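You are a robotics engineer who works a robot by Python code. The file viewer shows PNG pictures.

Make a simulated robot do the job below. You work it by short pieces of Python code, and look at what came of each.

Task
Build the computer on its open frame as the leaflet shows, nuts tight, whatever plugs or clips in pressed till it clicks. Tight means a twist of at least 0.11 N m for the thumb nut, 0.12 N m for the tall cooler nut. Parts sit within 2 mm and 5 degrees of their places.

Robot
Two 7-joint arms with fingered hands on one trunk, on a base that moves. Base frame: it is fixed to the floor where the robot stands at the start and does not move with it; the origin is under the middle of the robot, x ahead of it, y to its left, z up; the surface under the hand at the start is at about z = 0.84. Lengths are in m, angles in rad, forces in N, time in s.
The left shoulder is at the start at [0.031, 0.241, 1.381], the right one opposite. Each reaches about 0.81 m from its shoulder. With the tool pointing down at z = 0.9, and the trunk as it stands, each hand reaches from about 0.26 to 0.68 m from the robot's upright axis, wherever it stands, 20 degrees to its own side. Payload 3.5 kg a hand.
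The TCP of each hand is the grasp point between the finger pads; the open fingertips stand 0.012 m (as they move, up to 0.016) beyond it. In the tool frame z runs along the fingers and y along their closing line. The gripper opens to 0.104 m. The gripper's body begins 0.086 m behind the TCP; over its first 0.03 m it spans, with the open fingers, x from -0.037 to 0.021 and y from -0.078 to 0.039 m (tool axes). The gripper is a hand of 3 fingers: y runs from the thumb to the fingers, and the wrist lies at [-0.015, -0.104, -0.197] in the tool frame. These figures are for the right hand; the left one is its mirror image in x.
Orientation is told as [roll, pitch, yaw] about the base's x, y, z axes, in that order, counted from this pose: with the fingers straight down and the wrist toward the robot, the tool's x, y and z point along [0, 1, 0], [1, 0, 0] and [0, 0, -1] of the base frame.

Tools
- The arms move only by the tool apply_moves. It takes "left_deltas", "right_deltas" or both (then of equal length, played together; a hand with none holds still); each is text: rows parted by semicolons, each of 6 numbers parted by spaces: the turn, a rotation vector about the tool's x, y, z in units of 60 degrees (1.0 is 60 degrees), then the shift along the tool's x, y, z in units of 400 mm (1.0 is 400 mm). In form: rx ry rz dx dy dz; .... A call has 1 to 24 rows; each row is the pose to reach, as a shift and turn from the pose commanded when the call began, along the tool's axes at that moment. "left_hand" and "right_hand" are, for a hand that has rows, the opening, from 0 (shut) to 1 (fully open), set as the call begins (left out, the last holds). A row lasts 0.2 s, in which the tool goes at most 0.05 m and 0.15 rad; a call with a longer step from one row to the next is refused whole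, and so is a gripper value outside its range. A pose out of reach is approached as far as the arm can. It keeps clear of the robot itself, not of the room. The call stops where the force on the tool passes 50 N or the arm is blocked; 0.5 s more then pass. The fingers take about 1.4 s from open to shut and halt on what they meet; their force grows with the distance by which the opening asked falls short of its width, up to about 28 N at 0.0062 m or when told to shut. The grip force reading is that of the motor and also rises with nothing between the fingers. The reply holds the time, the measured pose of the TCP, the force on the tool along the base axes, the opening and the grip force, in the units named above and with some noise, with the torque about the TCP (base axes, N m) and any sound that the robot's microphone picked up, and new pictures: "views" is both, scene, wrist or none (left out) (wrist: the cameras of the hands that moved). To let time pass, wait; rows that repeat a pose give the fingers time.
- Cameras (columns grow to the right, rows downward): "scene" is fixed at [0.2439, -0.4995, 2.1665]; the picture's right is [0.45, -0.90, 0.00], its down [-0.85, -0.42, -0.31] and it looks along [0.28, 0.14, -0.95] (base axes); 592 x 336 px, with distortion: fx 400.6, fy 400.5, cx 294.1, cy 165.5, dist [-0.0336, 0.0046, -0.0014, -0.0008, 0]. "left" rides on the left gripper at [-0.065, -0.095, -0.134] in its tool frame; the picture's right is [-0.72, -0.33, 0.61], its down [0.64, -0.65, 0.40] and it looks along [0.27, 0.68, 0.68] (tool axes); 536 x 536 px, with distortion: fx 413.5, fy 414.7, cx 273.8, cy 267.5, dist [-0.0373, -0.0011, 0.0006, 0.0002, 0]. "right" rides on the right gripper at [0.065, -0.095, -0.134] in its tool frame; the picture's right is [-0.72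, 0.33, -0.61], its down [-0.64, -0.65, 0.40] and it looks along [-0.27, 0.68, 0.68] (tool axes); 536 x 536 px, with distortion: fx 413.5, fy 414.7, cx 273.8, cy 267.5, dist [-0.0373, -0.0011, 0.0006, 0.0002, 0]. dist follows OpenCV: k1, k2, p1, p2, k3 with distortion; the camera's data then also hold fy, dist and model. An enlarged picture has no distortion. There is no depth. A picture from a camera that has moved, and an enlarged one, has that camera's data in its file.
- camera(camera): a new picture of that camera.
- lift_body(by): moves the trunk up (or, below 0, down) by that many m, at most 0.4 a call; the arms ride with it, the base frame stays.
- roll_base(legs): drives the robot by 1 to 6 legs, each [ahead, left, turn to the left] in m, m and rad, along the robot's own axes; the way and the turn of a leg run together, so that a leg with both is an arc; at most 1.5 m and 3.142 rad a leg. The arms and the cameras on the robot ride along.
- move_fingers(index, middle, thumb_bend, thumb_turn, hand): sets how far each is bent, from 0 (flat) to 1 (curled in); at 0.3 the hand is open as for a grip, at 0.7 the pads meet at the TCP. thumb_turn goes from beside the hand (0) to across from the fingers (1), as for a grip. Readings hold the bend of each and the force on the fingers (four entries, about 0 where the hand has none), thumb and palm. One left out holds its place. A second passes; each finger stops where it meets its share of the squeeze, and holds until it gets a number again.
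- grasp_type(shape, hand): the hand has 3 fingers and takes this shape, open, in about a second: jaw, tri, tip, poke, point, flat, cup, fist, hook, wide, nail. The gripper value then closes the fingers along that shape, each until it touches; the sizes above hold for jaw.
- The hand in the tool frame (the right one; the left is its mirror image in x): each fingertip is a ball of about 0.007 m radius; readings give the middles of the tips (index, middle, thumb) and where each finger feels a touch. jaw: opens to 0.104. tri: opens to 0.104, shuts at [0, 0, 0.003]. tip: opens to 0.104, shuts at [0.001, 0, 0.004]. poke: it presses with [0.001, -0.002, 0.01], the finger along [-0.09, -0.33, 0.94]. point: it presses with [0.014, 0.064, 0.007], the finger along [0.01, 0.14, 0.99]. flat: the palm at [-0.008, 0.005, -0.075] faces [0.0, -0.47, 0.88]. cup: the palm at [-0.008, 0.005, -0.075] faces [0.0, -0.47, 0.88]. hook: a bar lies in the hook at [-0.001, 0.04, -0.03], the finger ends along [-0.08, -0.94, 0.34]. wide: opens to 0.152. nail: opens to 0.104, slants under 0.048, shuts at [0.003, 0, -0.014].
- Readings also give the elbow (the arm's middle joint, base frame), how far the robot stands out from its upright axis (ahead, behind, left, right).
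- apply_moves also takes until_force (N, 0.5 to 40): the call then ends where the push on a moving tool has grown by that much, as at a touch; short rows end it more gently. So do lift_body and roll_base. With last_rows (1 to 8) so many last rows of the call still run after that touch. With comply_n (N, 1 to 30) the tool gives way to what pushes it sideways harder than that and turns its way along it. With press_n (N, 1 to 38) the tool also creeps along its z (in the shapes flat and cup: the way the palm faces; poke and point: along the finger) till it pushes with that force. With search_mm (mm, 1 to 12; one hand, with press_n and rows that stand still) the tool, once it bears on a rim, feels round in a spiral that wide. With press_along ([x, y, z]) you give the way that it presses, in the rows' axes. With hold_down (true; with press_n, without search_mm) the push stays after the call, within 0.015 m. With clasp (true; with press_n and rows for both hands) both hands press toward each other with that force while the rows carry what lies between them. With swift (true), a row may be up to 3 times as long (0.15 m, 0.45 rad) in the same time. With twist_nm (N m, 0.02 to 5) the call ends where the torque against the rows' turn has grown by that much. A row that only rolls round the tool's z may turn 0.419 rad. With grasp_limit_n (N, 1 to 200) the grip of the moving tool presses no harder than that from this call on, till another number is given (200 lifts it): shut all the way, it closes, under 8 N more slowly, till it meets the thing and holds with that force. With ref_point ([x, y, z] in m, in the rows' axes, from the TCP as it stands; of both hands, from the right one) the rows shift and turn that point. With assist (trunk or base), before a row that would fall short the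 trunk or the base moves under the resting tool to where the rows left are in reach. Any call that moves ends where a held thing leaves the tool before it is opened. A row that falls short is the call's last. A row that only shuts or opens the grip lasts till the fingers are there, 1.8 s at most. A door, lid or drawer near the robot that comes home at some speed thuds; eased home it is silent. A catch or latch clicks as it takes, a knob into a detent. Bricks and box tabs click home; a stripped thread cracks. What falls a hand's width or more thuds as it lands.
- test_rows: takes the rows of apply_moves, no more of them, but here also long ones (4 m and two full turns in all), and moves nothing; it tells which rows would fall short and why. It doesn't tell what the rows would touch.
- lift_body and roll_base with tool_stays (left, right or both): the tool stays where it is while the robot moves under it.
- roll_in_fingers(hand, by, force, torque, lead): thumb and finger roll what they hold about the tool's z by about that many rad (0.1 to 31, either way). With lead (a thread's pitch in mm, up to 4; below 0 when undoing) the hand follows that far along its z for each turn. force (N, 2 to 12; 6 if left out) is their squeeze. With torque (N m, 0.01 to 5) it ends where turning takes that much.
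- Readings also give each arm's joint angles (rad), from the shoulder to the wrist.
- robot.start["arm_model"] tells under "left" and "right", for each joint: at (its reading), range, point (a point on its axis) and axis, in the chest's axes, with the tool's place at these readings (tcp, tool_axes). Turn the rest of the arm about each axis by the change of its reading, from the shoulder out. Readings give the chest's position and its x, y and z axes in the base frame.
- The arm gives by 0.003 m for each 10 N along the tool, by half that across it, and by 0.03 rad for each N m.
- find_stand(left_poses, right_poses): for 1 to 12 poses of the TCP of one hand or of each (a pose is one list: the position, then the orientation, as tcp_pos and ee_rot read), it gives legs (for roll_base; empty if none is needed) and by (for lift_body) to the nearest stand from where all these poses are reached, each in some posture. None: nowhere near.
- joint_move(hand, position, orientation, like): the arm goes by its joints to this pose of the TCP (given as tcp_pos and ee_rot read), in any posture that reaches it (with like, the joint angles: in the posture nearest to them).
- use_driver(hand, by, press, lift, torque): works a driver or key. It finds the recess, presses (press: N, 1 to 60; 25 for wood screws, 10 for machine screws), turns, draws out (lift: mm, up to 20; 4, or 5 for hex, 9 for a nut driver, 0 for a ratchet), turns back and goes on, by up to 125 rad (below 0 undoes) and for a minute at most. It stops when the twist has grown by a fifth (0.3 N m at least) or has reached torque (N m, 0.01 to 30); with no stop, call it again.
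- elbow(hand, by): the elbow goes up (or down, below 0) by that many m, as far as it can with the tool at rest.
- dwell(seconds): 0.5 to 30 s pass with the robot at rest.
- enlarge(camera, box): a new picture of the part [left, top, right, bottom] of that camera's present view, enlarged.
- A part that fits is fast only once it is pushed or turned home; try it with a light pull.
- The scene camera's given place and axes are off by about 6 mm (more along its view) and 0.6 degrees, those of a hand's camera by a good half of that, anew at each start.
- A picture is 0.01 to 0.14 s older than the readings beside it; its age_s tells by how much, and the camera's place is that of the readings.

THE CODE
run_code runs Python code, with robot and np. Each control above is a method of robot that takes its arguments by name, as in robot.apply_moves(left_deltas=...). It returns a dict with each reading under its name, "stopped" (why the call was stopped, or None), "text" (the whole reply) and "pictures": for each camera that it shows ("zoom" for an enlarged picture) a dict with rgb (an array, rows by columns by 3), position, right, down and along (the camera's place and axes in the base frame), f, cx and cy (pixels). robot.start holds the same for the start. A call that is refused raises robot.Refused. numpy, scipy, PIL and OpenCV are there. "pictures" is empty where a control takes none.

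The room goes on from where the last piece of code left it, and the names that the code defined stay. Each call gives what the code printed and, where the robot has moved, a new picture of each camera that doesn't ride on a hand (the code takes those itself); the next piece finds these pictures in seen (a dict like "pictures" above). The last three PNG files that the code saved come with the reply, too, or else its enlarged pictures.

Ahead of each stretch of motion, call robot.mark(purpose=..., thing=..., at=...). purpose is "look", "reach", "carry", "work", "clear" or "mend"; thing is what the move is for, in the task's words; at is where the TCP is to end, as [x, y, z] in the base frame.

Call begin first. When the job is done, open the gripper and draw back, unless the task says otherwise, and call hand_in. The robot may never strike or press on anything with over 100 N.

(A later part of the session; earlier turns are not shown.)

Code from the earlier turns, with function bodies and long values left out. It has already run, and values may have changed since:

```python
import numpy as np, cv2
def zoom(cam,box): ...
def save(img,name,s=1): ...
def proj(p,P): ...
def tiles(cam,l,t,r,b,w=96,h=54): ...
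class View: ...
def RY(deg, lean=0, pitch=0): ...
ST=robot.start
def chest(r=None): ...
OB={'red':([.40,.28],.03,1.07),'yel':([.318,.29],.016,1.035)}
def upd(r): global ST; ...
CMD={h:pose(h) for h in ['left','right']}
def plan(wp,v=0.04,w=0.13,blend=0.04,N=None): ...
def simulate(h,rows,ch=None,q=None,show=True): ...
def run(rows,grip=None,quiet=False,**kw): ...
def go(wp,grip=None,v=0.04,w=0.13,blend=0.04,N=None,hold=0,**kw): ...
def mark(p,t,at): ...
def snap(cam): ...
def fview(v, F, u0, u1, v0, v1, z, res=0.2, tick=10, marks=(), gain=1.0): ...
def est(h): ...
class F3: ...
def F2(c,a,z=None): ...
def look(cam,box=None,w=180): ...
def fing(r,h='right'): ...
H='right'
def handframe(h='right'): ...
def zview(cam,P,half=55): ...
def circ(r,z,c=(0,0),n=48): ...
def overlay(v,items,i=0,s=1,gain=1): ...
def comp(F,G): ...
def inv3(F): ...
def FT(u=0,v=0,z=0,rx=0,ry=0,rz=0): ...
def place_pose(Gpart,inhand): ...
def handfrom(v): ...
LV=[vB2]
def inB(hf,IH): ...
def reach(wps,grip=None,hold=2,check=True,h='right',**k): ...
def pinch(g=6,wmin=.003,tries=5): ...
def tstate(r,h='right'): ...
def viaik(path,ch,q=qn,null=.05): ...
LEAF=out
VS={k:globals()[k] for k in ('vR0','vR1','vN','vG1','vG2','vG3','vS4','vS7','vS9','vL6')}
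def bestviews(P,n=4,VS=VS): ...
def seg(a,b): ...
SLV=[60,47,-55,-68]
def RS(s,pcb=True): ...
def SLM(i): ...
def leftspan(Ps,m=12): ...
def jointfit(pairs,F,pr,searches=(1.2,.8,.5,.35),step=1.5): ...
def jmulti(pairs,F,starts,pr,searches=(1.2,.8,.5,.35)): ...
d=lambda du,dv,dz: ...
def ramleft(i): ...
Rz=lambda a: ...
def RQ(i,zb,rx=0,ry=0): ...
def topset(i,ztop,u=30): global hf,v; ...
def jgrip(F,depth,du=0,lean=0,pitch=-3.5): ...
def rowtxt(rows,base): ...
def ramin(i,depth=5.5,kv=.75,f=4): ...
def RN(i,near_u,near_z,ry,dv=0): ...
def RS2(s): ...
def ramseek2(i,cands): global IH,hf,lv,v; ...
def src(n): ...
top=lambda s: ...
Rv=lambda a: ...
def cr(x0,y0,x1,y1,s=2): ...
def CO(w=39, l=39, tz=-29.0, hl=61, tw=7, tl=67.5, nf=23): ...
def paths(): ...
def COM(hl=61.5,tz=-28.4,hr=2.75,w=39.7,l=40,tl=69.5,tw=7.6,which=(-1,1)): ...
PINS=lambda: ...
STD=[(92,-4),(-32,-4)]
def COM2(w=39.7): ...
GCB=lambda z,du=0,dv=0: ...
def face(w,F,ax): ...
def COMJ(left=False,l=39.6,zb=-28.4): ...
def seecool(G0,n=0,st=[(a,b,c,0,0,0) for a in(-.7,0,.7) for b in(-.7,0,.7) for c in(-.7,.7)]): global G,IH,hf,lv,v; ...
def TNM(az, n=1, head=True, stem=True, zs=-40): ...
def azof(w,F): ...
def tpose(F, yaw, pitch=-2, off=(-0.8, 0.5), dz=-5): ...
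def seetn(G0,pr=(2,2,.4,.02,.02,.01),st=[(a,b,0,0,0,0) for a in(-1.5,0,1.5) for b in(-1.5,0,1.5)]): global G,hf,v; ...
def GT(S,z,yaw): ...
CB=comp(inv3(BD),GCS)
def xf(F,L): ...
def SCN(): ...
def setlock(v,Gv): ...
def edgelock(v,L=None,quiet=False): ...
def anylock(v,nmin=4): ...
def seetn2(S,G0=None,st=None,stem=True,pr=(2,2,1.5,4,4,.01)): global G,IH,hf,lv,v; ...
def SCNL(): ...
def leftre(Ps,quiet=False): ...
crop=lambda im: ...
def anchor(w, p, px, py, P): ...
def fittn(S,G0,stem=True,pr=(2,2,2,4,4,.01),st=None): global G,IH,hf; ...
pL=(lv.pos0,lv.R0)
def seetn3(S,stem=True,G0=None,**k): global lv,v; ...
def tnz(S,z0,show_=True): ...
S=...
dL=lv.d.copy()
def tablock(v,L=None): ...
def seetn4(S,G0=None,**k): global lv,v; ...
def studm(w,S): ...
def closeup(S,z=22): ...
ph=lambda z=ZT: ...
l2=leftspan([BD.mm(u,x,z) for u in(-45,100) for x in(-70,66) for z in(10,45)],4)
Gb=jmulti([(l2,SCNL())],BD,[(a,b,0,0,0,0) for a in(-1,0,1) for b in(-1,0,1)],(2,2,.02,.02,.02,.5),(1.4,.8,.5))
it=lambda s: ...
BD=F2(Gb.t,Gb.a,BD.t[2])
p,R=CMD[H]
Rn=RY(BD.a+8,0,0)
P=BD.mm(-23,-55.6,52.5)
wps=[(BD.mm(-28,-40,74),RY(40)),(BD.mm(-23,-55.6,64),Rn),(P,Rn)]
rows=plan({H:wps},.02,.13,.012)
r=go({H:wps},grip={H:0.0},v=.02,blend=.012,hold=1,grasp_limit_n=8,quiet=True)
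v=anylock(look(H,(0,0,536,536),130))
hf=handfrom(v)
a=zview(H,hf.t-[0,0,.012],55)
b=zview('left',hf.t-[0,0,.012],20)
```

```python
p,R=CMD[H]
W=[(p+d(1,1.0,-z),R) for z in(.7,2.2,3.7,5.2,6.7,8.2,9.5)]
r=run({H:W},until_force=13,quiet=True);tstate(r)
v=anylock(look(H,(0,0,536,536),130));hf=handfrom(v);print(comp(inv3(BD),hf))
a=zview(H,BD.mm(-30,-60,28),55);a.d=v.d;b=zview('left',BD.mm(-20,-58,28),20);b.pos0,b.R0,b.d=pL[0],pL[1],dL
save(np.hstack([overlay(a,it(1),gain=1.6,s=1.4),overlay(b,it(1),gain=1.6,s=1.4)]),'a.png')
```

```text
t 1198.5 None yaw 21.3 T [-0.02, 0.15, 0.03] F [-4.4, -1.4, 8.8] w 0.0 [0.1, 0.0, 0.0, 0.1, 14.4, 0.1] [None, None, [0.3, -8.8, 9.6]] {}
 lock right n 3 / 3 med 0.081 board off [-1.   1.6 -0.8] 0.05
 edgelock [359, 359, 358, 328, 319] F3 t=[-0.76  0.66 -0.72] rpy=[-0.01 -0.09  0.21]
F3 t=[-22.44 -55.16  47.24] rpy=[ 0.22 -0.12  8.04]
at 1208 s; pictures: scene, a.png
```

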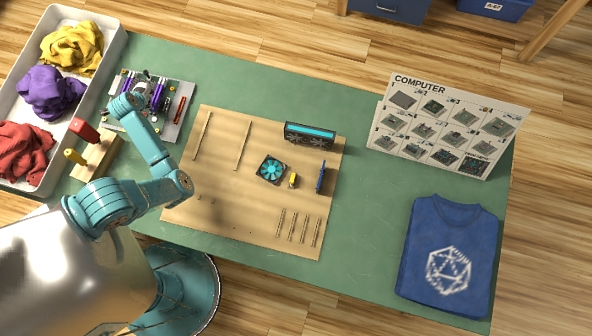

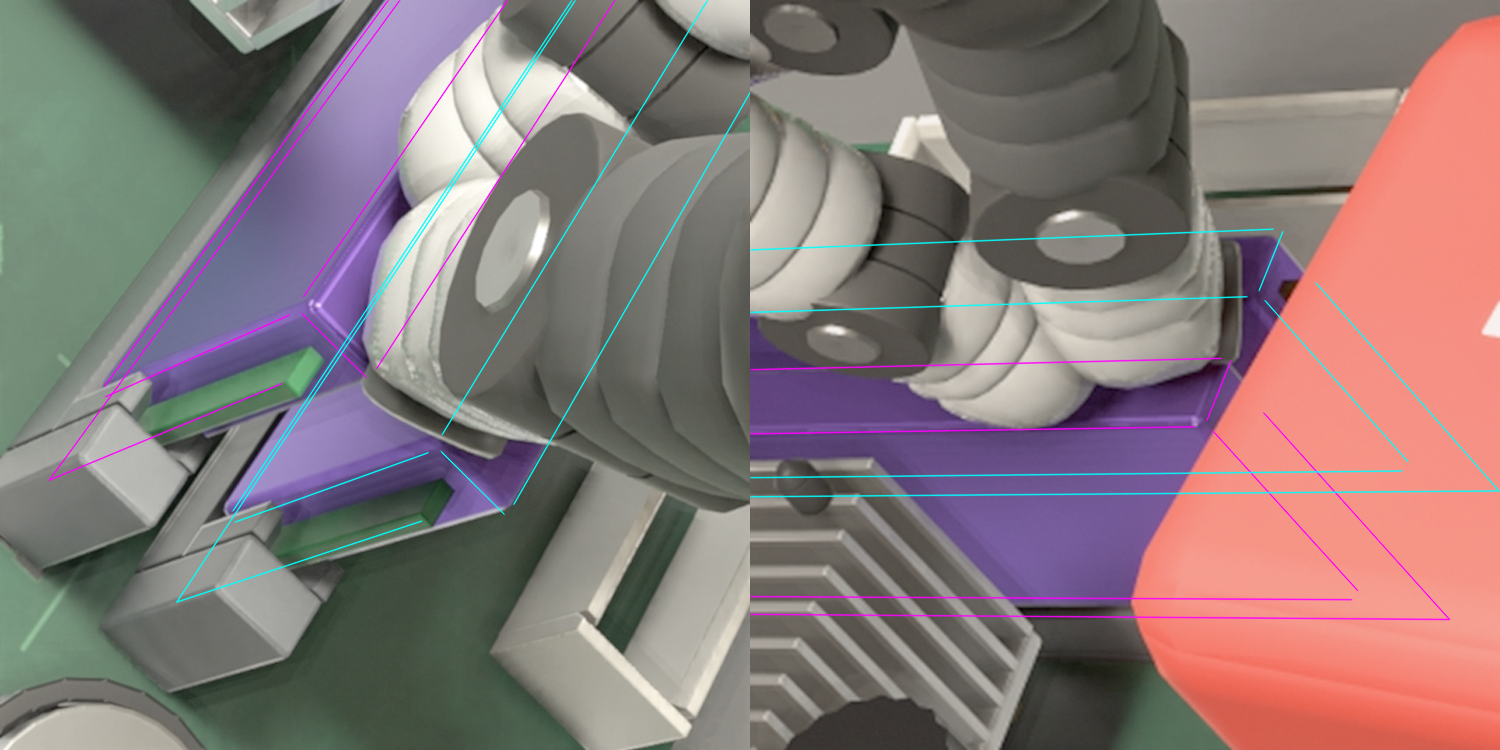

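```python
mark('clear','fourth memory stick',BD.mm(-22,-70,80))
p,R=CMD[H]
r=go({H:[(p+d(0,0,20),R),(p+d(0,-12,42),R)]},v=.025,blend=.01,quiet=True);tstate(r)
PLUG=np.array([.588,-.331,.884]);FAN=np.array([.589,-.25,.8604])
print(bestviews(PLUG,8));print(bestviews(FAN,8))
save(np.hstack([cr(60,575,400,845,2.2),cr(1105,615,1445,885,2.2)]),'a.png')
def raw(k,P,half=.045,n=500,gain=1.4):
    w=VS[k];pos,R_=w.pose();dv=(P-pos);dv/=np.linalg.norm(dv);rt=np.cross(dv,[0,0,1]);rt/=np.linalg.norm(rt);up=np.cross(rt,dv)
    return fview(w,F3(P,np.c_[up,-rt,-dv]),-half*1e3,half*1e3,-half*1e3,half*1e3,0,2e3*half/n,0,gain=gain)
ks=[b[1] for b in bestviews(PLUG,8)]
save(np.vstack([np.hstack([raw(k,PLUG-[0,0,.018],.036) for k in ks[i:i+3]]) for i in(0,3)]),'b.png')
```

```text
t 1209.8 None yaw 21.3 T [0.01, 0.0, 0.01] F [0.4, 0.4, 0.5] w 0.0 [0.0, 0.0, 0.0, 0.0, 0.1, 0.0] [] {}
[(np.float64(10.9), 'vG2', [-0.03, 0.05, 0.14]), (np.float64(8.8), 'vC1', [-0.04, 0.02, 0.22]), (np.float64(7.4), 'vG1', [0.11, 0.15, 0.13]), (np.float64(6.7), 'vK1', [-0.12, 0.14, 0.19]), (np.float64(6.5), 'vA1', [-0.19, -0.14, 0.19]), (np.float64(4.6), 'vG3', [-0.32, -0.02, 0.2]), (np.float64(4.3), 'vC2', [-0.03, 0.01, 0.11]), (np.float64(4.1), 'vR1', [-0.23, 0.1, 0.35])]
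[(np.float64(7.8), 'vK1', [-0.12, 0.06, 0.22]), (np.float64(5.6), 'vN', [-0.22, 0.1, 0.18]), (np.float64(5.1), 'vA1', [-0.19, -0.22, 0.22]), (np.float64(4.2), 'vG3', [-0.33, -0.1, 0.23]), (np.float64(4.0), 'vR1', [-0.23, 0.01, 0.38]), (np.float64(3.7), 'vR0', [-0.28, 0.05, 0.38]), (np.float64(3.1), 'vL6', [-0.25, 0.53, 0.4]), (np.float64(1.8), 'vS9', [-0.34, -0.25, 1.3])]
at 1210 s; pictures: scene, a.png, b.png
```

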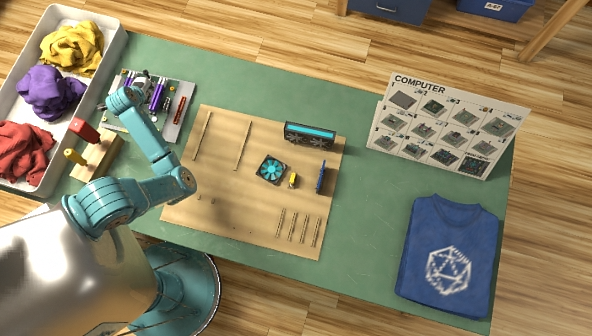

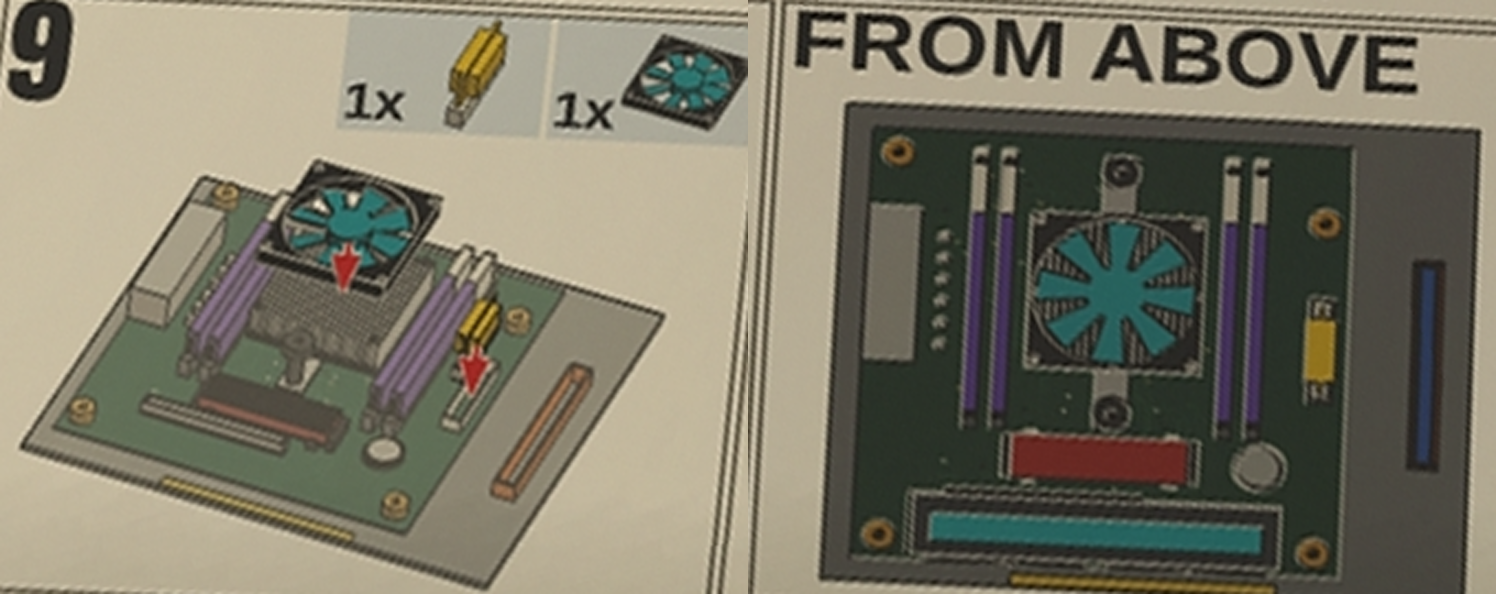

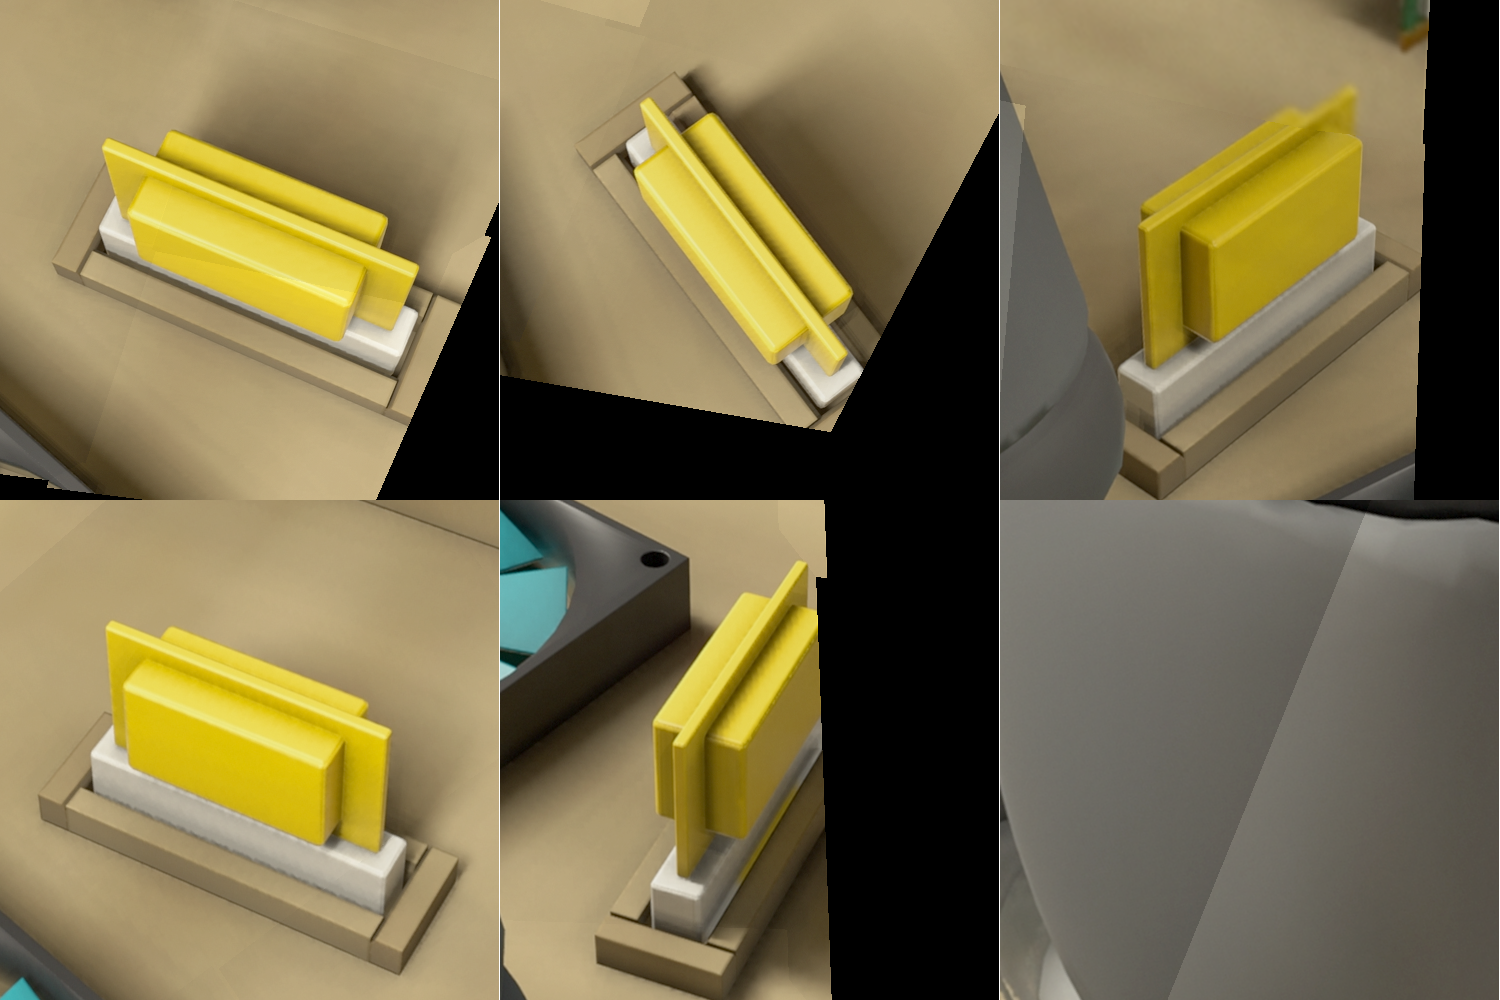

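```python
FH=np.array([(0.6272,-0.2172),(0.622,-0.2887),(0.5559,-0.2121),(0.5504,-0.2835)]);c=FH.mean(0);print(c,np.degrees(np.arctan2(*(FH[0]+FH[1]-FH[2]-FH[3])[::-1])))
FFN=F2(np.r_[c,.8604],-4.2)
sv=View('scene',tiles('scene',245,140,300,195,w=60,h=34))
o=[fview(w,FFN,-48,48,-48,48,0,.2,10,gain=1.4) for w in(VS['vK1'],VS['vN'],sv)]
save(np.hstack(o),'a.png')
print(leafsrc if 'leafsrc' in globals() else '')
s0=View('scene',snap('scene'))
z=zoom('scene',[465,150,500,170]);z2=zoom('scene',[470,153,492,165.5])
save(np.hstack([cv2.resize(LEAF[690:805,1215:1330],(600,600),interpolation=cv2.INTER_CUBIC),cv2.resize(z['rgb'],(1057,600))]),'b.png')
```

```text
[ 0.5889 -0.2504] -4.122657161391425
at 1214 s; pictures: a.png, b.png
```

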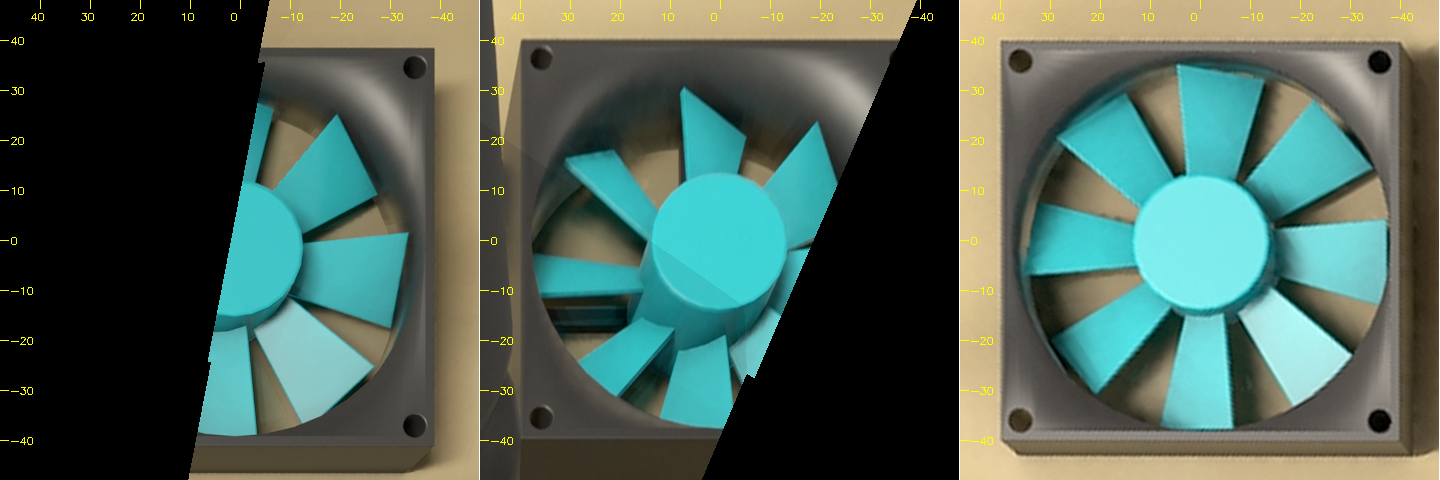

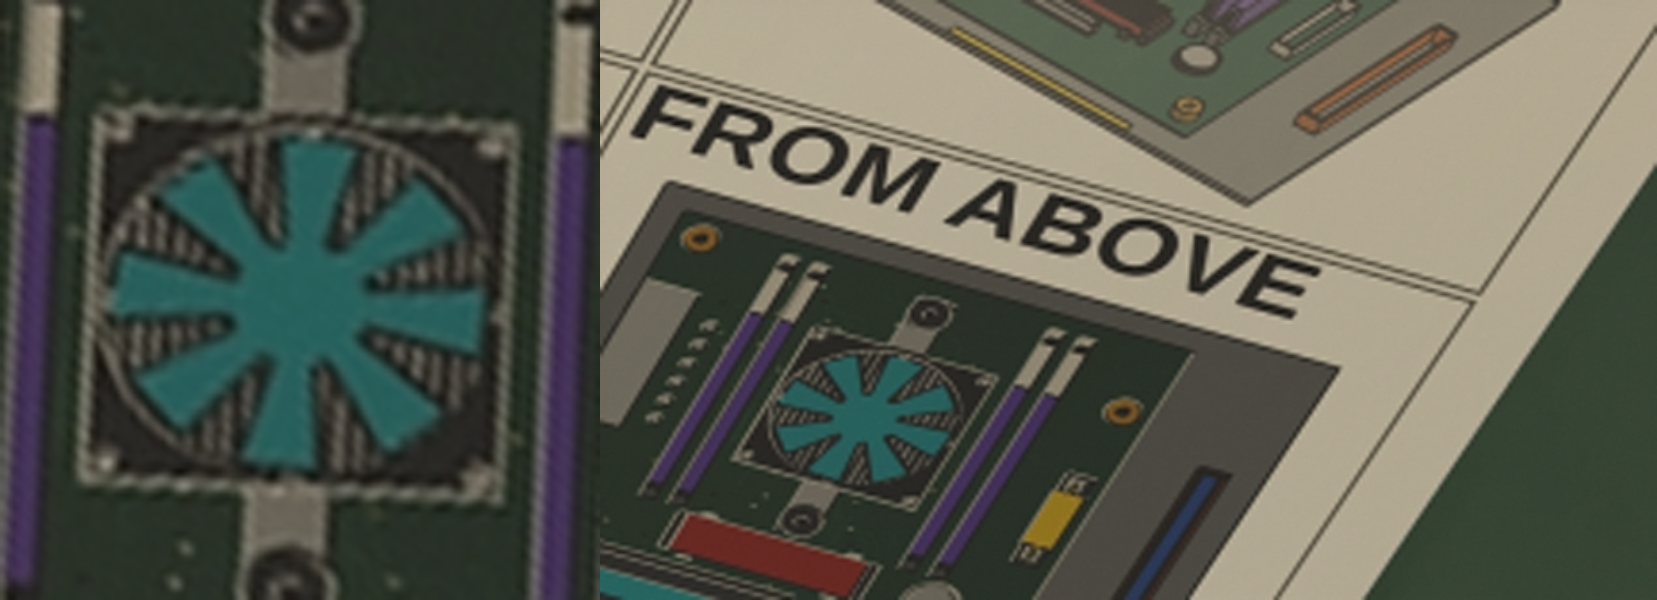

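```python
q0=np.array(ST['right_joint angles']);ch=chest();p,R=CMD[H];print(q0)
OB['cool']=(list(BD.mm(30,-4,0)[:2]),.057,BD.t[2]+.058)
fanP=FFN.mm(0,0,0);fanB=BD.mm(30,-4,58);plP=PLUG+[0,0,-.005];plB=BD.mm(5,-98.5,36)
up=lambda P,z:P+[0,0,z]
def chain(q,*legs):
    for nm,path in legs:
        a=viaik(path,ch,q,null=.05);print(nm.ljust(16),a);q=a[5]
    return q
mid=np.array([.6,0,.97])
print('A fan first')
qa=chain(q0,('to fan -4',[(p,R),(up(fanP,.06),RY(-4)),(fanP,RY(-4))]))
for y in(-77.3,102.7):
    qb=chain(qa,('place %d'%y,[(fanP,RY(-4)),(up(fanP,.06),RY(-4)),(mid,RY((y-4)/2)),(up(fanB,.03),RY(y)),(fanB,RY(y))]))
    qb=chain(qb,(' to plug',[(fanB,RY(y)),(up(fanB,.03),RY(y)),(mid+[.03,0,0],RY((y-78)/2)),(up(plP,.06),RY(-78)),(plP,RY(-78))]))
    for y2 in(-77.3,102.7): chain(qb,('  place plug %d'%y2,[(plP,RY(-78)),(up(plP,.06),RY(-78)),(mid+[.04,-.08,0],RY((y2-78)/2)),(up(plB,.04),RY(y2)),(plB,RY(y2))]))
```

```text
[ 0.154  0.4    0.157  1.946  0.028 -1.55   0.609]
A fan first
to fan -4        (np.float64(0.0), 0.27, 0.49, 0.046, 'red', array([-0.64,  0.09,  1.21,  1.81,  0.64, -0.95,  0.07]), array([ 0.21, -0.24,  1.07]))
place -77        (np.float64(0.0101), -0.39, -0.39, 0.032, 'red', array([ 1.28,  0.16,  0.73,  0.06, -1.15, -1.67,  2.27]), array([0.44, 0.17, 1.23]))
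 to plug         (np.float64(0.0101), -0.39, 0.62, 0.04, 'red', array([ 0.3 ,  0.22,  1.8 ,  1.71, -0.63, -1.29,  0.55]), array([ 0.36, -0.04,  1.03]))
  place plug -77 (np.float64(0.0), 0.17, 0.23, 0.024, 'red', array([ 0.99, -0.17,  1.12,  1.05, -1.52, -1.57,  1.69]), array([0.34, 0.18, 1.14]))
  place plug 102 (np.float64(0.0), 0.29, 0.47, 0.054, 'ssd', array([ 0.32,  0.53,  0.43,  1.3 ,  0.96, -1.53, -1.18]), array([ 0.43, -0.05,  1.07]))
place 102        (np.float64(0.0), 0.36, 0.64, 0.053, 'plug', array([ 0.6 ,  0.7 , -0.16,  1.09,  1.21, -1.26, -0.98]), array([ 0.48, -0.01,  1.12]))
 to plug         (np.float64(0.0), 0.26, 0.44, 0.054, 'ssd', array([-0.41,  0.24,  1.27,  1.71, -0.09, -1.57,  1.25]), array([ 0.27, -0.2 ,  1.05]))
  place plug -77 (np.float64(0.0), 0.01, 0.29, 0.027, 'red', array([ 0.88, -0.11,  0.89,  1.05, -1.31, -1.69,  1.71]), array([0.35, 0.16, 1.12]))
  place plug 102 (np.float64(0.0), 0.27, 0.81, 0.054, 'ssd', array([ 0.22,  0.86,  0.01,  1.3 ,  1.39, -1.19, -1.04]), array([ 0.48, -0.11,  1.12]))
at 1214 s; pictures: none, as the robot has not moved
```

```python
r=upd(robot.grasp_type(shape='jaw',hand=H))
mark('reach','fan',fanP)
p,R=CMD[H]
wps=[(np.array([.60,0.0,.96]),RY(8)),(fanP+[0,.03,.06],RY(-3)),(fanP+[0,0,.03],RY(-4.2))]
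r=reach(wps,hold=1,blend=.035,grasp_limit_n=200);fing(r)
def FNM(w=40,hh=15,faces=('N','L'),holes=((1,1),(1,-1),(-1,1),(-1,-1))):
    L=[seg((-w,s*w,0),(w,s*w,0)) for s in(-1,1)]+[seg((s*w,-w,0),(s*w,w,0)) for s in(-1,1)]+[circ(2.25,0,(a*35.75,b*35.75),20) for a,b in holes]+[circ(13.4,0,n=32)]
    if 'N' in faces: L+=[seg((-w,-w,-hh),(-w,w,-hh))]
    if 'L' in faces: L+=[seg((-w,w,-hh),(w,w,-hh))]
    return L+[seg((-w,w,-1),(-w,w,-hh+1))]
v=look(H,(0,100,400,536),150);hf=handframe()
G=jmulti([(v,FNM())],FFN,[(a,b,0,0,0,0) for a in(-2.5,0,2.5) for b in(-2.5,0,2.5)],(3,3,1.5,.05,.05,1.5),(2,1.2,.8,.5));print(G,comp(inv3(G),hf))
save(overlay(zview(H,G.mm(0,0,-5),140),[(G,FNM())],gain=1.4,s=1.8),'a.png')
```

```text
right rows 14 err 0.0000 margin 0.23 clear 0.057 red row 0 elbow [ 0.2043 -0.2669  1.1023] q [-0.78  0.14  1.17  1.89  0.68 -0.96  0.22]
t 1220.6 stopped None {}
  right [ 0.5922 -0.2527  0.8909] [-0.1 -0.3 -4. ] F [-0.7, -0.5, 0.4] T [0.03, 0.02, -0.01] w 0.0979 g 0.2 el [0.2041, -0.2649, 1.098]
  err right [ 2.6 -1.9  0.6 -2.7 -4.8  2.9]
    [0.3, 0.3, 0.34, 0.97] [[0.0058, 0.058, 0.0028], [-0.011, 0.0594, 0.0043], [0.0002, -0.0595, 0.001]] [0.1, 0.0, 0.1, 0.0, 0.1, 0.0] None
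  scores [290, 290, 205, 203, 203, 201, 168, 111, 92]
F3 t=[ 588.02 -250.43  860.42] rpy=[-0.04 -0.   -4.26] F3 t=[ 3.54 -1.57 30.59] rpy=[-0.09 -0.28  0.23]
at 1221 s; pictures: scene, a.png
```

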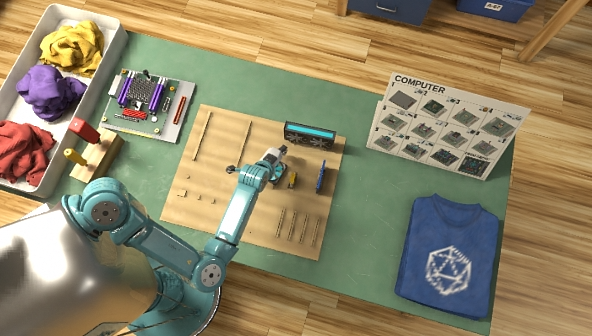

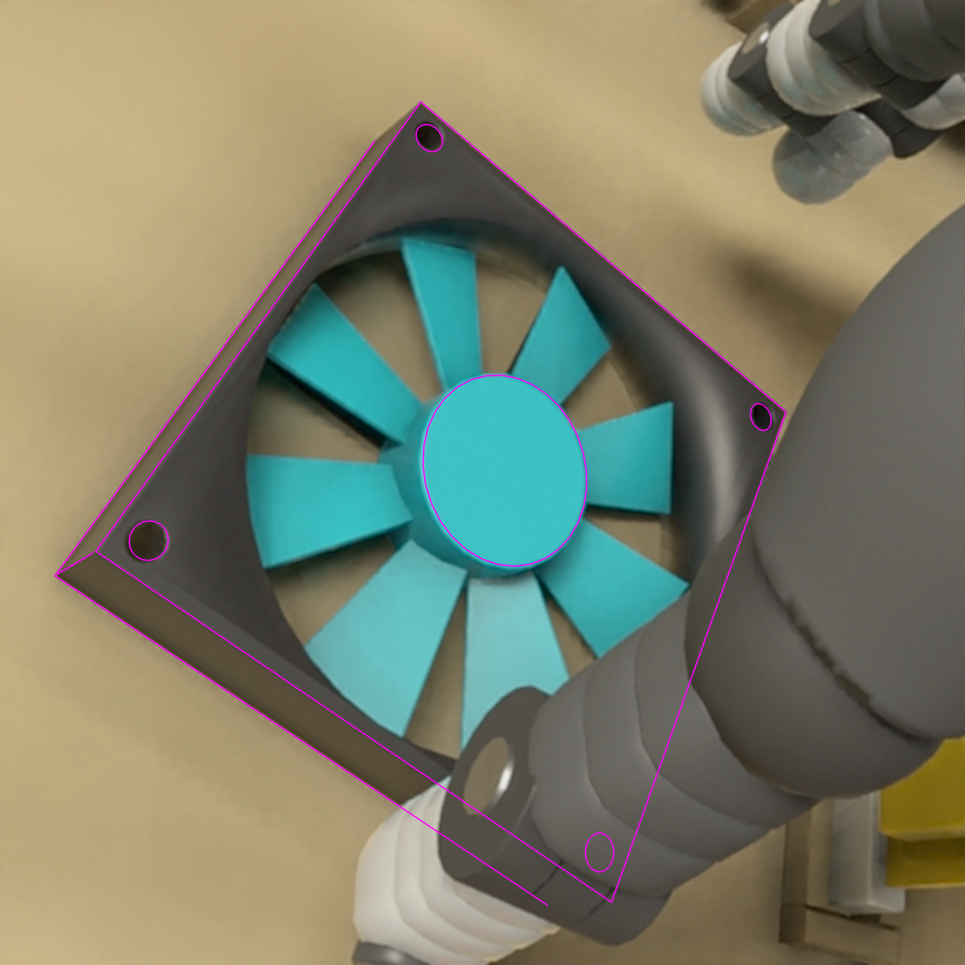

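```python
GF=G;Rg=RY(G.a);Pg=G.mm(0,0,.3)-Rg@np.array([-1.2,1.0,0])/1e3;lag=est(H)[0]-CMD[H][0];print(lag*1e3)
r=reach([(Pg-.5*lag+[0,0,.02],Rg),(Pg-.5*lag,Rg)],grip=.95,v=.014,blend=.01,hold=1,until_force=3)
v=look(H,(0,100,400,536),150);hf=handframe()
G=jmulti([(v,FNM())],GF,[(a,b,0,0,0,0) for a in(-1.5,0,1.5) for b in(-1.5,0,1.5)],(2,2,1.5,.05,.05,1.),(1.4,.8,.5));X=comp(inv3(G),hf);print(G,X)
save(overlay(zview(H,G.mm(0,0,-5),170),[(G,FNM())],gain=1.4,s=1.8),'a.png')
```

```text
[ 2.5593 -1.8644  0.6119]
right rows 4 err 0.0000 margin 0.40 clear 0.054 plug row 3 elbow [ 0.2023 -0.2518  1.0877] q [-0.72  0.11  1.15  1.82  0.64 -0.9   0.17]
t 1222.3 stopped None {}
  right [ 0.5876 -0.2501  0.8596] [-0.2 -0.3 -4. ] F [0.0, -0.3, 0.0] T [0.04, 0.02, -0.01] w 0.0964 g 0.0 el [0.2038, -0.2524, 1.0888]
  err right [ 1.5 -1.1  0.1 -2.8 -4.7  3.8]
  scores [264, 263, 262, 262, 183, 167, 162, 162, 115]
F3 t=[ 588.02 -249.54  861.  ] rpy=[-0.08 -0.02 -4.29] F3 t=[-0.66  0.14 -0.53] rpy=[-0.07 -0.26  0.25]
at 1222 s; pictures: scene, a.png
```

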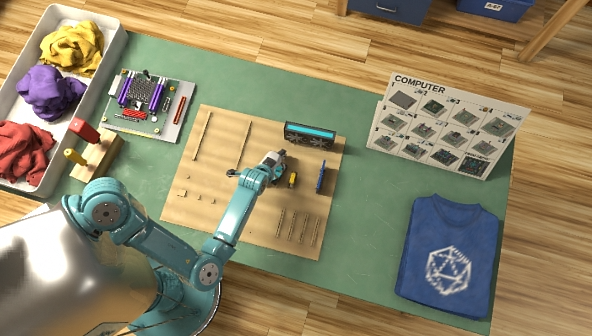

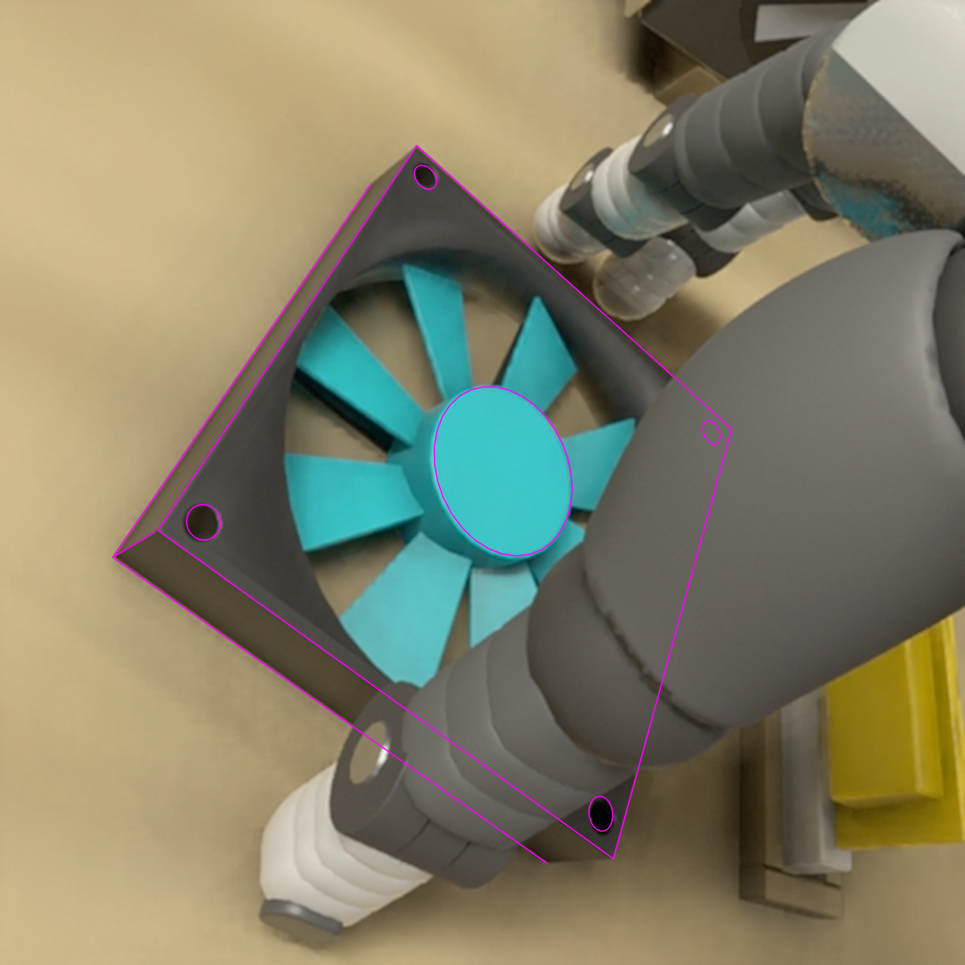

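```python
r,ok=pinch(16);tstate(r)
if ok:
    mark('carry','fan',BD.mm(30,-4,58))
    p,R=CMD[H];r=go({H:[(p+[0,0,.014],R),(p+[0,.01,.035],R)]},v=.02,blend=.01,quiet=True);tstate(r)
    v=look(H,(0,100,400,536),150);hf=handframe()
    G=jmulti([(v,FNM())],comp(hf,inv3(X)),[(a,b,0,0,0,0) for a in(-1.5,0,1.5) for b in(-1,0,1)],(2,2,1.5,2,2,1.),(1.4,.8,.5));IH=comp(inv3(hf),G);print(IH)
    GFB=lambda z,du=0,dv=0,rz=0:comp(BD,FT(30+du,-4+dv,z,rz=90.7+rz))
    p,R=CMD[H]
    wps=[(p+[.005,.08,.05],RY(22)),(np.array([.62,.04,.972]),RY(62)),place_pose(GFB(102,0,-75,-8),IH),place_pose(GFB(92),IH),place_pose(GFB(71),IH)]
    r=reach(wps,v=.04,blend=.025,hold=1);tstate(r)
    v=anylock(look(H,(0,0,536,536),130));hf=handfrom(v);print(inB(hf,IH));G=comp(hf,IH)
    a=zview(H,G.mm(0,0,-15),190);a.d=v.d;b=zview('left',G.mm(0,0,-15),50);b.pos0,b.R0,b.d=pL[0],pL[1],dL
    it=[(G,FNM()),(BD,SCN()),(BD,xf(CB,PINS()))]
    save(np.hstack([overlay(a,it,gain=1.4,s=1.5),overlay(b,it,gain=1.4,s=1.5)]),'a.png')
```

```text
t 1224.2 stopped None {}
  right [ 0.5877 -0.2501  0.86  ] [-0.2 -0.3 -4. ] F [0.9, 0.6, 0.6] T [0.01, 0.01, 0.0] w 0.0745 g 16.0 el [0.2038, -0.2524, 1.0888]
    [0.41, 0.41, 0.42, 0.99] [[0.0062, 0.0448, 0.0049], [-0.0103, 0.0446, 0.0034], [0.0004, -0.0459, 0.0031]] [11.0, 5.0, 0.0, 0.0, 15.9, 0.0] [[0.0055, 0.04, 0.0037], [-0.0106, 0.0402, 0.0041], [0.0, -0.0399, 0.0032]]
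  t 1224.2 None yaw -4.0 T [0.01, 0.01, 0.0] F [0.9, 0.6, 0.6] w 0.0745 [11.0, 5.0, 0.0, 0.0, 15.9, 0.0] [[5.5, 40.0, 3.7], [-10.6, 40.2, 4.1], [0.0, -39.9, 3.2]] {}
  t 1225.3 None yaw -4.0 T [-0.01, -0.03, 0.0] F [0.4, 0.5, -0.8] w 0.0745 [10.9, 5.0, 0.0, 0.1, 15.9, 0.1] [[6.0, 39.9, 3.7], [-11.0, 40.0, 4.1], [-0.5, -40.8, 2.7]] {}
  scores [245, 245, 244, 244, 244, 167, 151, 151, 96]
F3 t=[ 0.23 -0.89 -0.11] rpy=[-0.27  0.17 -0.23]
right rows 18 err 0.0001 margin 0.28 clear 0.073 cool row 17 elbow [ 0.5008 -0.0256  1.1449] q [ 0.65  0.82 -0.37  1.11  1.39 -1.18 -0.95]
t 1229.2 stopped None {}
  right [0.636  0.2846 0.9335] [ -0.2   0.2 104.2] F [0.0, -0.4, 0.0] T [0.01, -0.01, 0.04] w 0.0741 g 15.7 el [0.4955, -0.0281, 1.1396]
  err right [-1.1 -3.2  0.3 -4.8 -8.9  1.9]
  t 1229.2 None yaw 104.2 T [0.01, -0.01, 0.04] F [0.0, -0.4, 0.0] w 0.0741 [10.6, 4.8, 0.0, 0.0, 15.4, 0.0] [[6.8, 39.4, 3.7], [-10.5, 40.2, 3.9], [0.0, -40.5, 2.4]] {}
 lock right n 1 / 1 med 0.011 board off [1.6 1.6 1.2] -0.02
 edgelock [358, 327, 311, 215, 195] F3 t=[-1.58  1.62  0.33] rpy=[0.06 0.   0.06]
F3 t=[29.64 -7.84 72.18] rpy=[-0.36  0.45 90.73]
at 1229 s; pictures: scene, a.png
```

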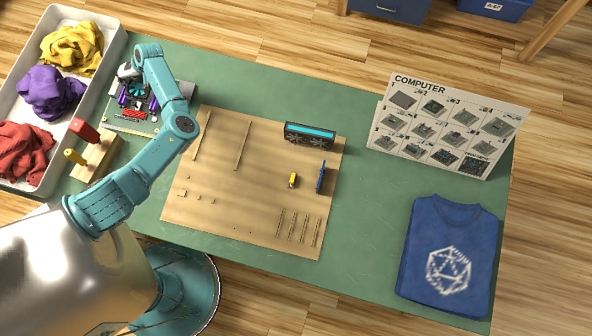

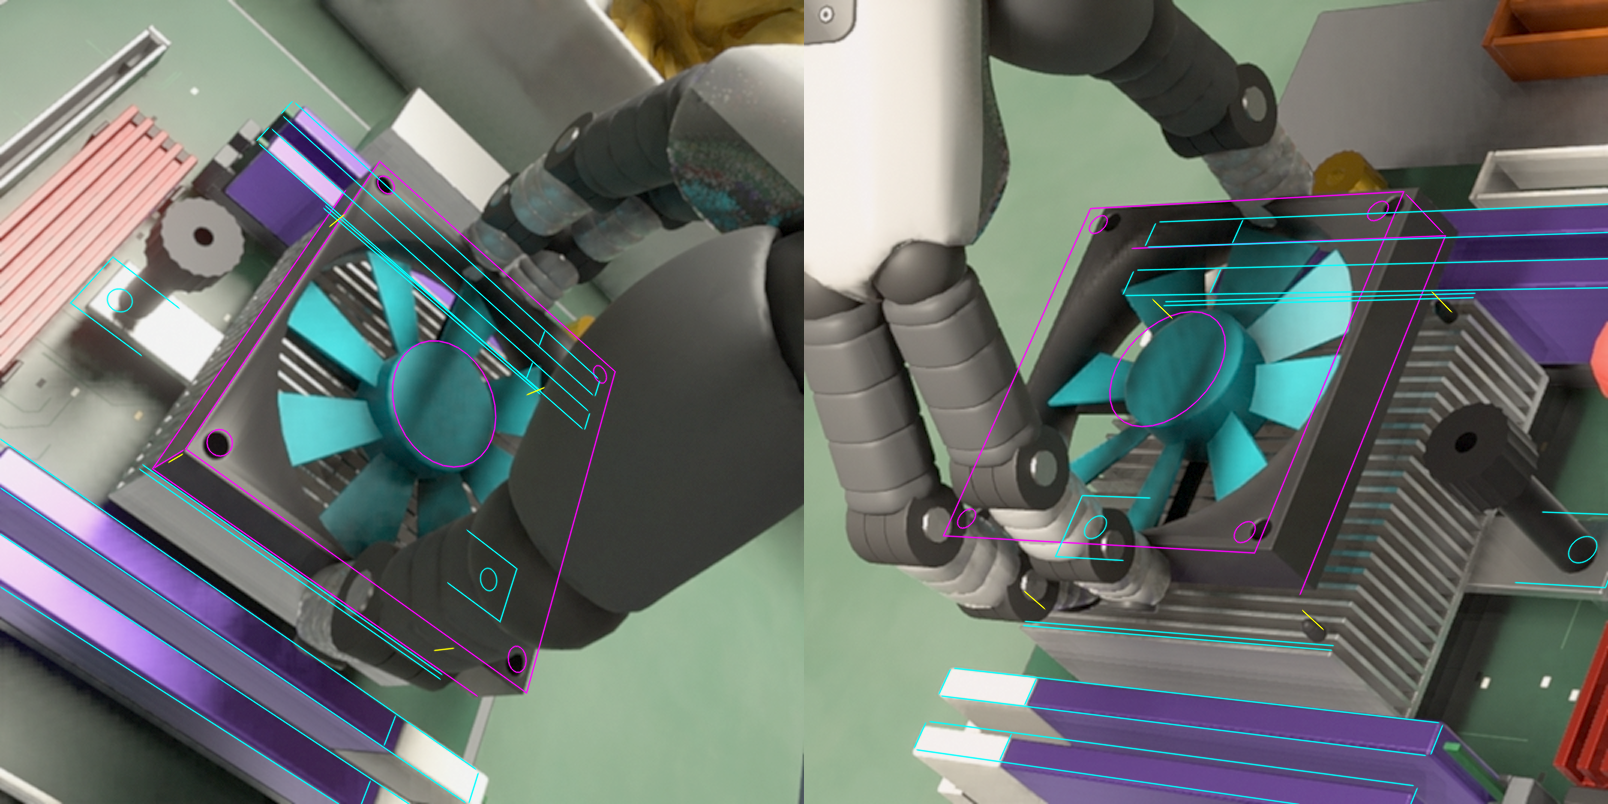

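```python
from scipy.ndimage import map_coordinates
def samples(L,step=1.5):
    X=[];T=[]
    for P in L:
        for A_,B_ in zip(P[:-1],P[1:]):
            n=max(1,int(np.linalg.norm(B_-A_)/step))
            for s in (np.arange(n)+.5)/n: X.append(A_+(B_-A_)*s);T.append((B_-A_)/np.linalg.norm(B_-A_))
    return np.array(X),np.array(T)
def gridshift(w,F,L,rng=5,st=.25,top=5,sig=1.,i=0):
    p=w.fixed()[i];im=cv2.GaussianBlur(np.log(p['rgb'].astype(np.float32)+12),(0,0),sig);gx=cv2.Sobel(im,cv2.CV_32F,1,0)/8;gy=cv2.Sobel(im,cv2.CV_32F,0,1)/8
    X,T=samples(L);P=F(*(X.T/1e3));uv=proj(p,P);t=proj(p,F(*((X+T*.2).T/1e3)))-uv;t/=np.linalg.norm(t,axis=1)[:,None];n=np.c_[-t[:,1],t[:,0]]
    Ju=proj(p,P+F.R[:,0]*1e-3)-uv;Jv=proj(p,P+F.R[:,1]*1e-3)-uv;g=np.arange(-rng,rng+.01,st);S_=np.zeros((len(g),len(g)))
    for a_,du in enumerate(g):
        q=(uv[None]+du*Ju[None]+g[:,None,None]*Jv[None]).astype(np.float32)
        GX=cv2.remap(gx,q[...,0],q[...,1],cv2.INTER_LINEAR);GY=cv2.remap(gy,q[...,0],q[...,1],cv2.INTER_LINEAR)
        an=np.linalg.norm(GX*n[None,:,0:1]+GY*n[None,:,1:2],axis=2);at=np.linalg.norm(GX*t[None,:,0:1]+GY*t[None,:,1:2],axis=2)
        S_[a_]=np.minimum(np.maximum(an-at,0),.12).sum(1)
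    from scipy.ndimage import maximum_filter
    m=(S_==maximum_filter(S_,5));I=np.argwhere(m);I=I[np.argsort(-S_[m])][:top]
    return [(float(g[a_]),float(g[b_]),round(float(S_[a_,b_]),1)) for a_,b_ in I]
def glock(w,z,L,pr=(1,1,.5,.05,.05,.15),rng=5,keep=False):
    # z: one zoomed picture of the region, w: tiled view of the same
    if not keep: w.d=np.zeros(6)
    z.pos0,z.R0,z.d=w.pos0,w.R0,w.d;c=gridshift(z,BD,L,rng)
    Gv=jointfit([(w,L)],comp(BD,FT(c[0][0],c[0][1])),pr,(.6,.45,.35),step=2);print(' glock',w.cam,c[:3],comp(inv3(BD),Gv));w.lm=[];return setlock(w,Gv)
CB=FT(29.9,-3.7,43.3,0,0,.5)
def nutL(w,S): F=FT(*S,55.5);return xf(F,TNM(azof(w,comp(BD,F))))
ramtop=lambda i:[seg((-32.5,SLV[i]+s*3.4,34.1),(92.5,SLV[i]+s*3.4,34.1)) for s in(-1,1)]+[seg((u,SLV[i]-3,34.1),(u,SLV[i]+3,34.1)) for u in(-33.5,68.3,93.5)]
def LRf(w): return nutL(w,STD[1])+xf(CB,[seg((-39.6,-40,0),(0,-40,0)),seg((-39.6,-40,-28.4),(0,-40,-28.4)),seg((-39.6,-40,-1),(-39.6,-40,-28)),seg((-39.6,-40,-28.4),(-39.6,-9,-28.4))]+COM(62,-28.4,2.9,39.7,40,69.9,7.9,which=(-1,))[3:])+ramtop(2)+ramtop(3)
def LLf(w): return nutL(w,STD[1])+xf(CB,[seg((-39.6,40,0),(25,40,0)),seg((-39.6,40,-1),(-39.6,40,-20)),seg((-39.6,-40,-1),(-39.6,-40,-27)),seg((-39.6,-40,-28.4),(-39.6,35,-28.4))]+COM(62,-28.4,2.9,39.7,40,69.9,7.9,which=(-1,))[3:])+ramtop(0)+ramtop(1)
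v=look(H,(0,0,400,536),130);za=zview(H,BD.mm(10,-25,35),170);glock(v,za,LRf(v))
lv=View('left',tiles('left',*LV[0].box,w=60,h=60));zb=zview('left',BD.mm(20,10,35),52);glock(lv,zb,LLf(lv))
za.d=v.d;zb.d=lv.d
save(np.hstack([overlay(za,[(BD,LRf(v)),(BD,xf(CB,PINS()))],gain=1.4,s=1.5),overlay(zb,[(BD,LLf(lv)),(BD,xf(CB,PINS()))],gain=1.4,s=1.5)]),'a.png')
```

```text
glock right [(1.25, 2.0, 59.4), (-5.0, 2.0, 44.2), (5.0, 2.0, 43.9)] F3 t=[1.63 1.8  0.67] rpy=[ 0.   -0.01 -0.13]
 glock left [(-0.5, 1.5, 47.4), (0.0, -5.0, 29.8), (-1.25, -5.0, 29.7)] F3 t=[-0.06  1.13 -0.38] rpy=[-0.   -0.   -0.04]
at 1229 s; pictures: a.png
```

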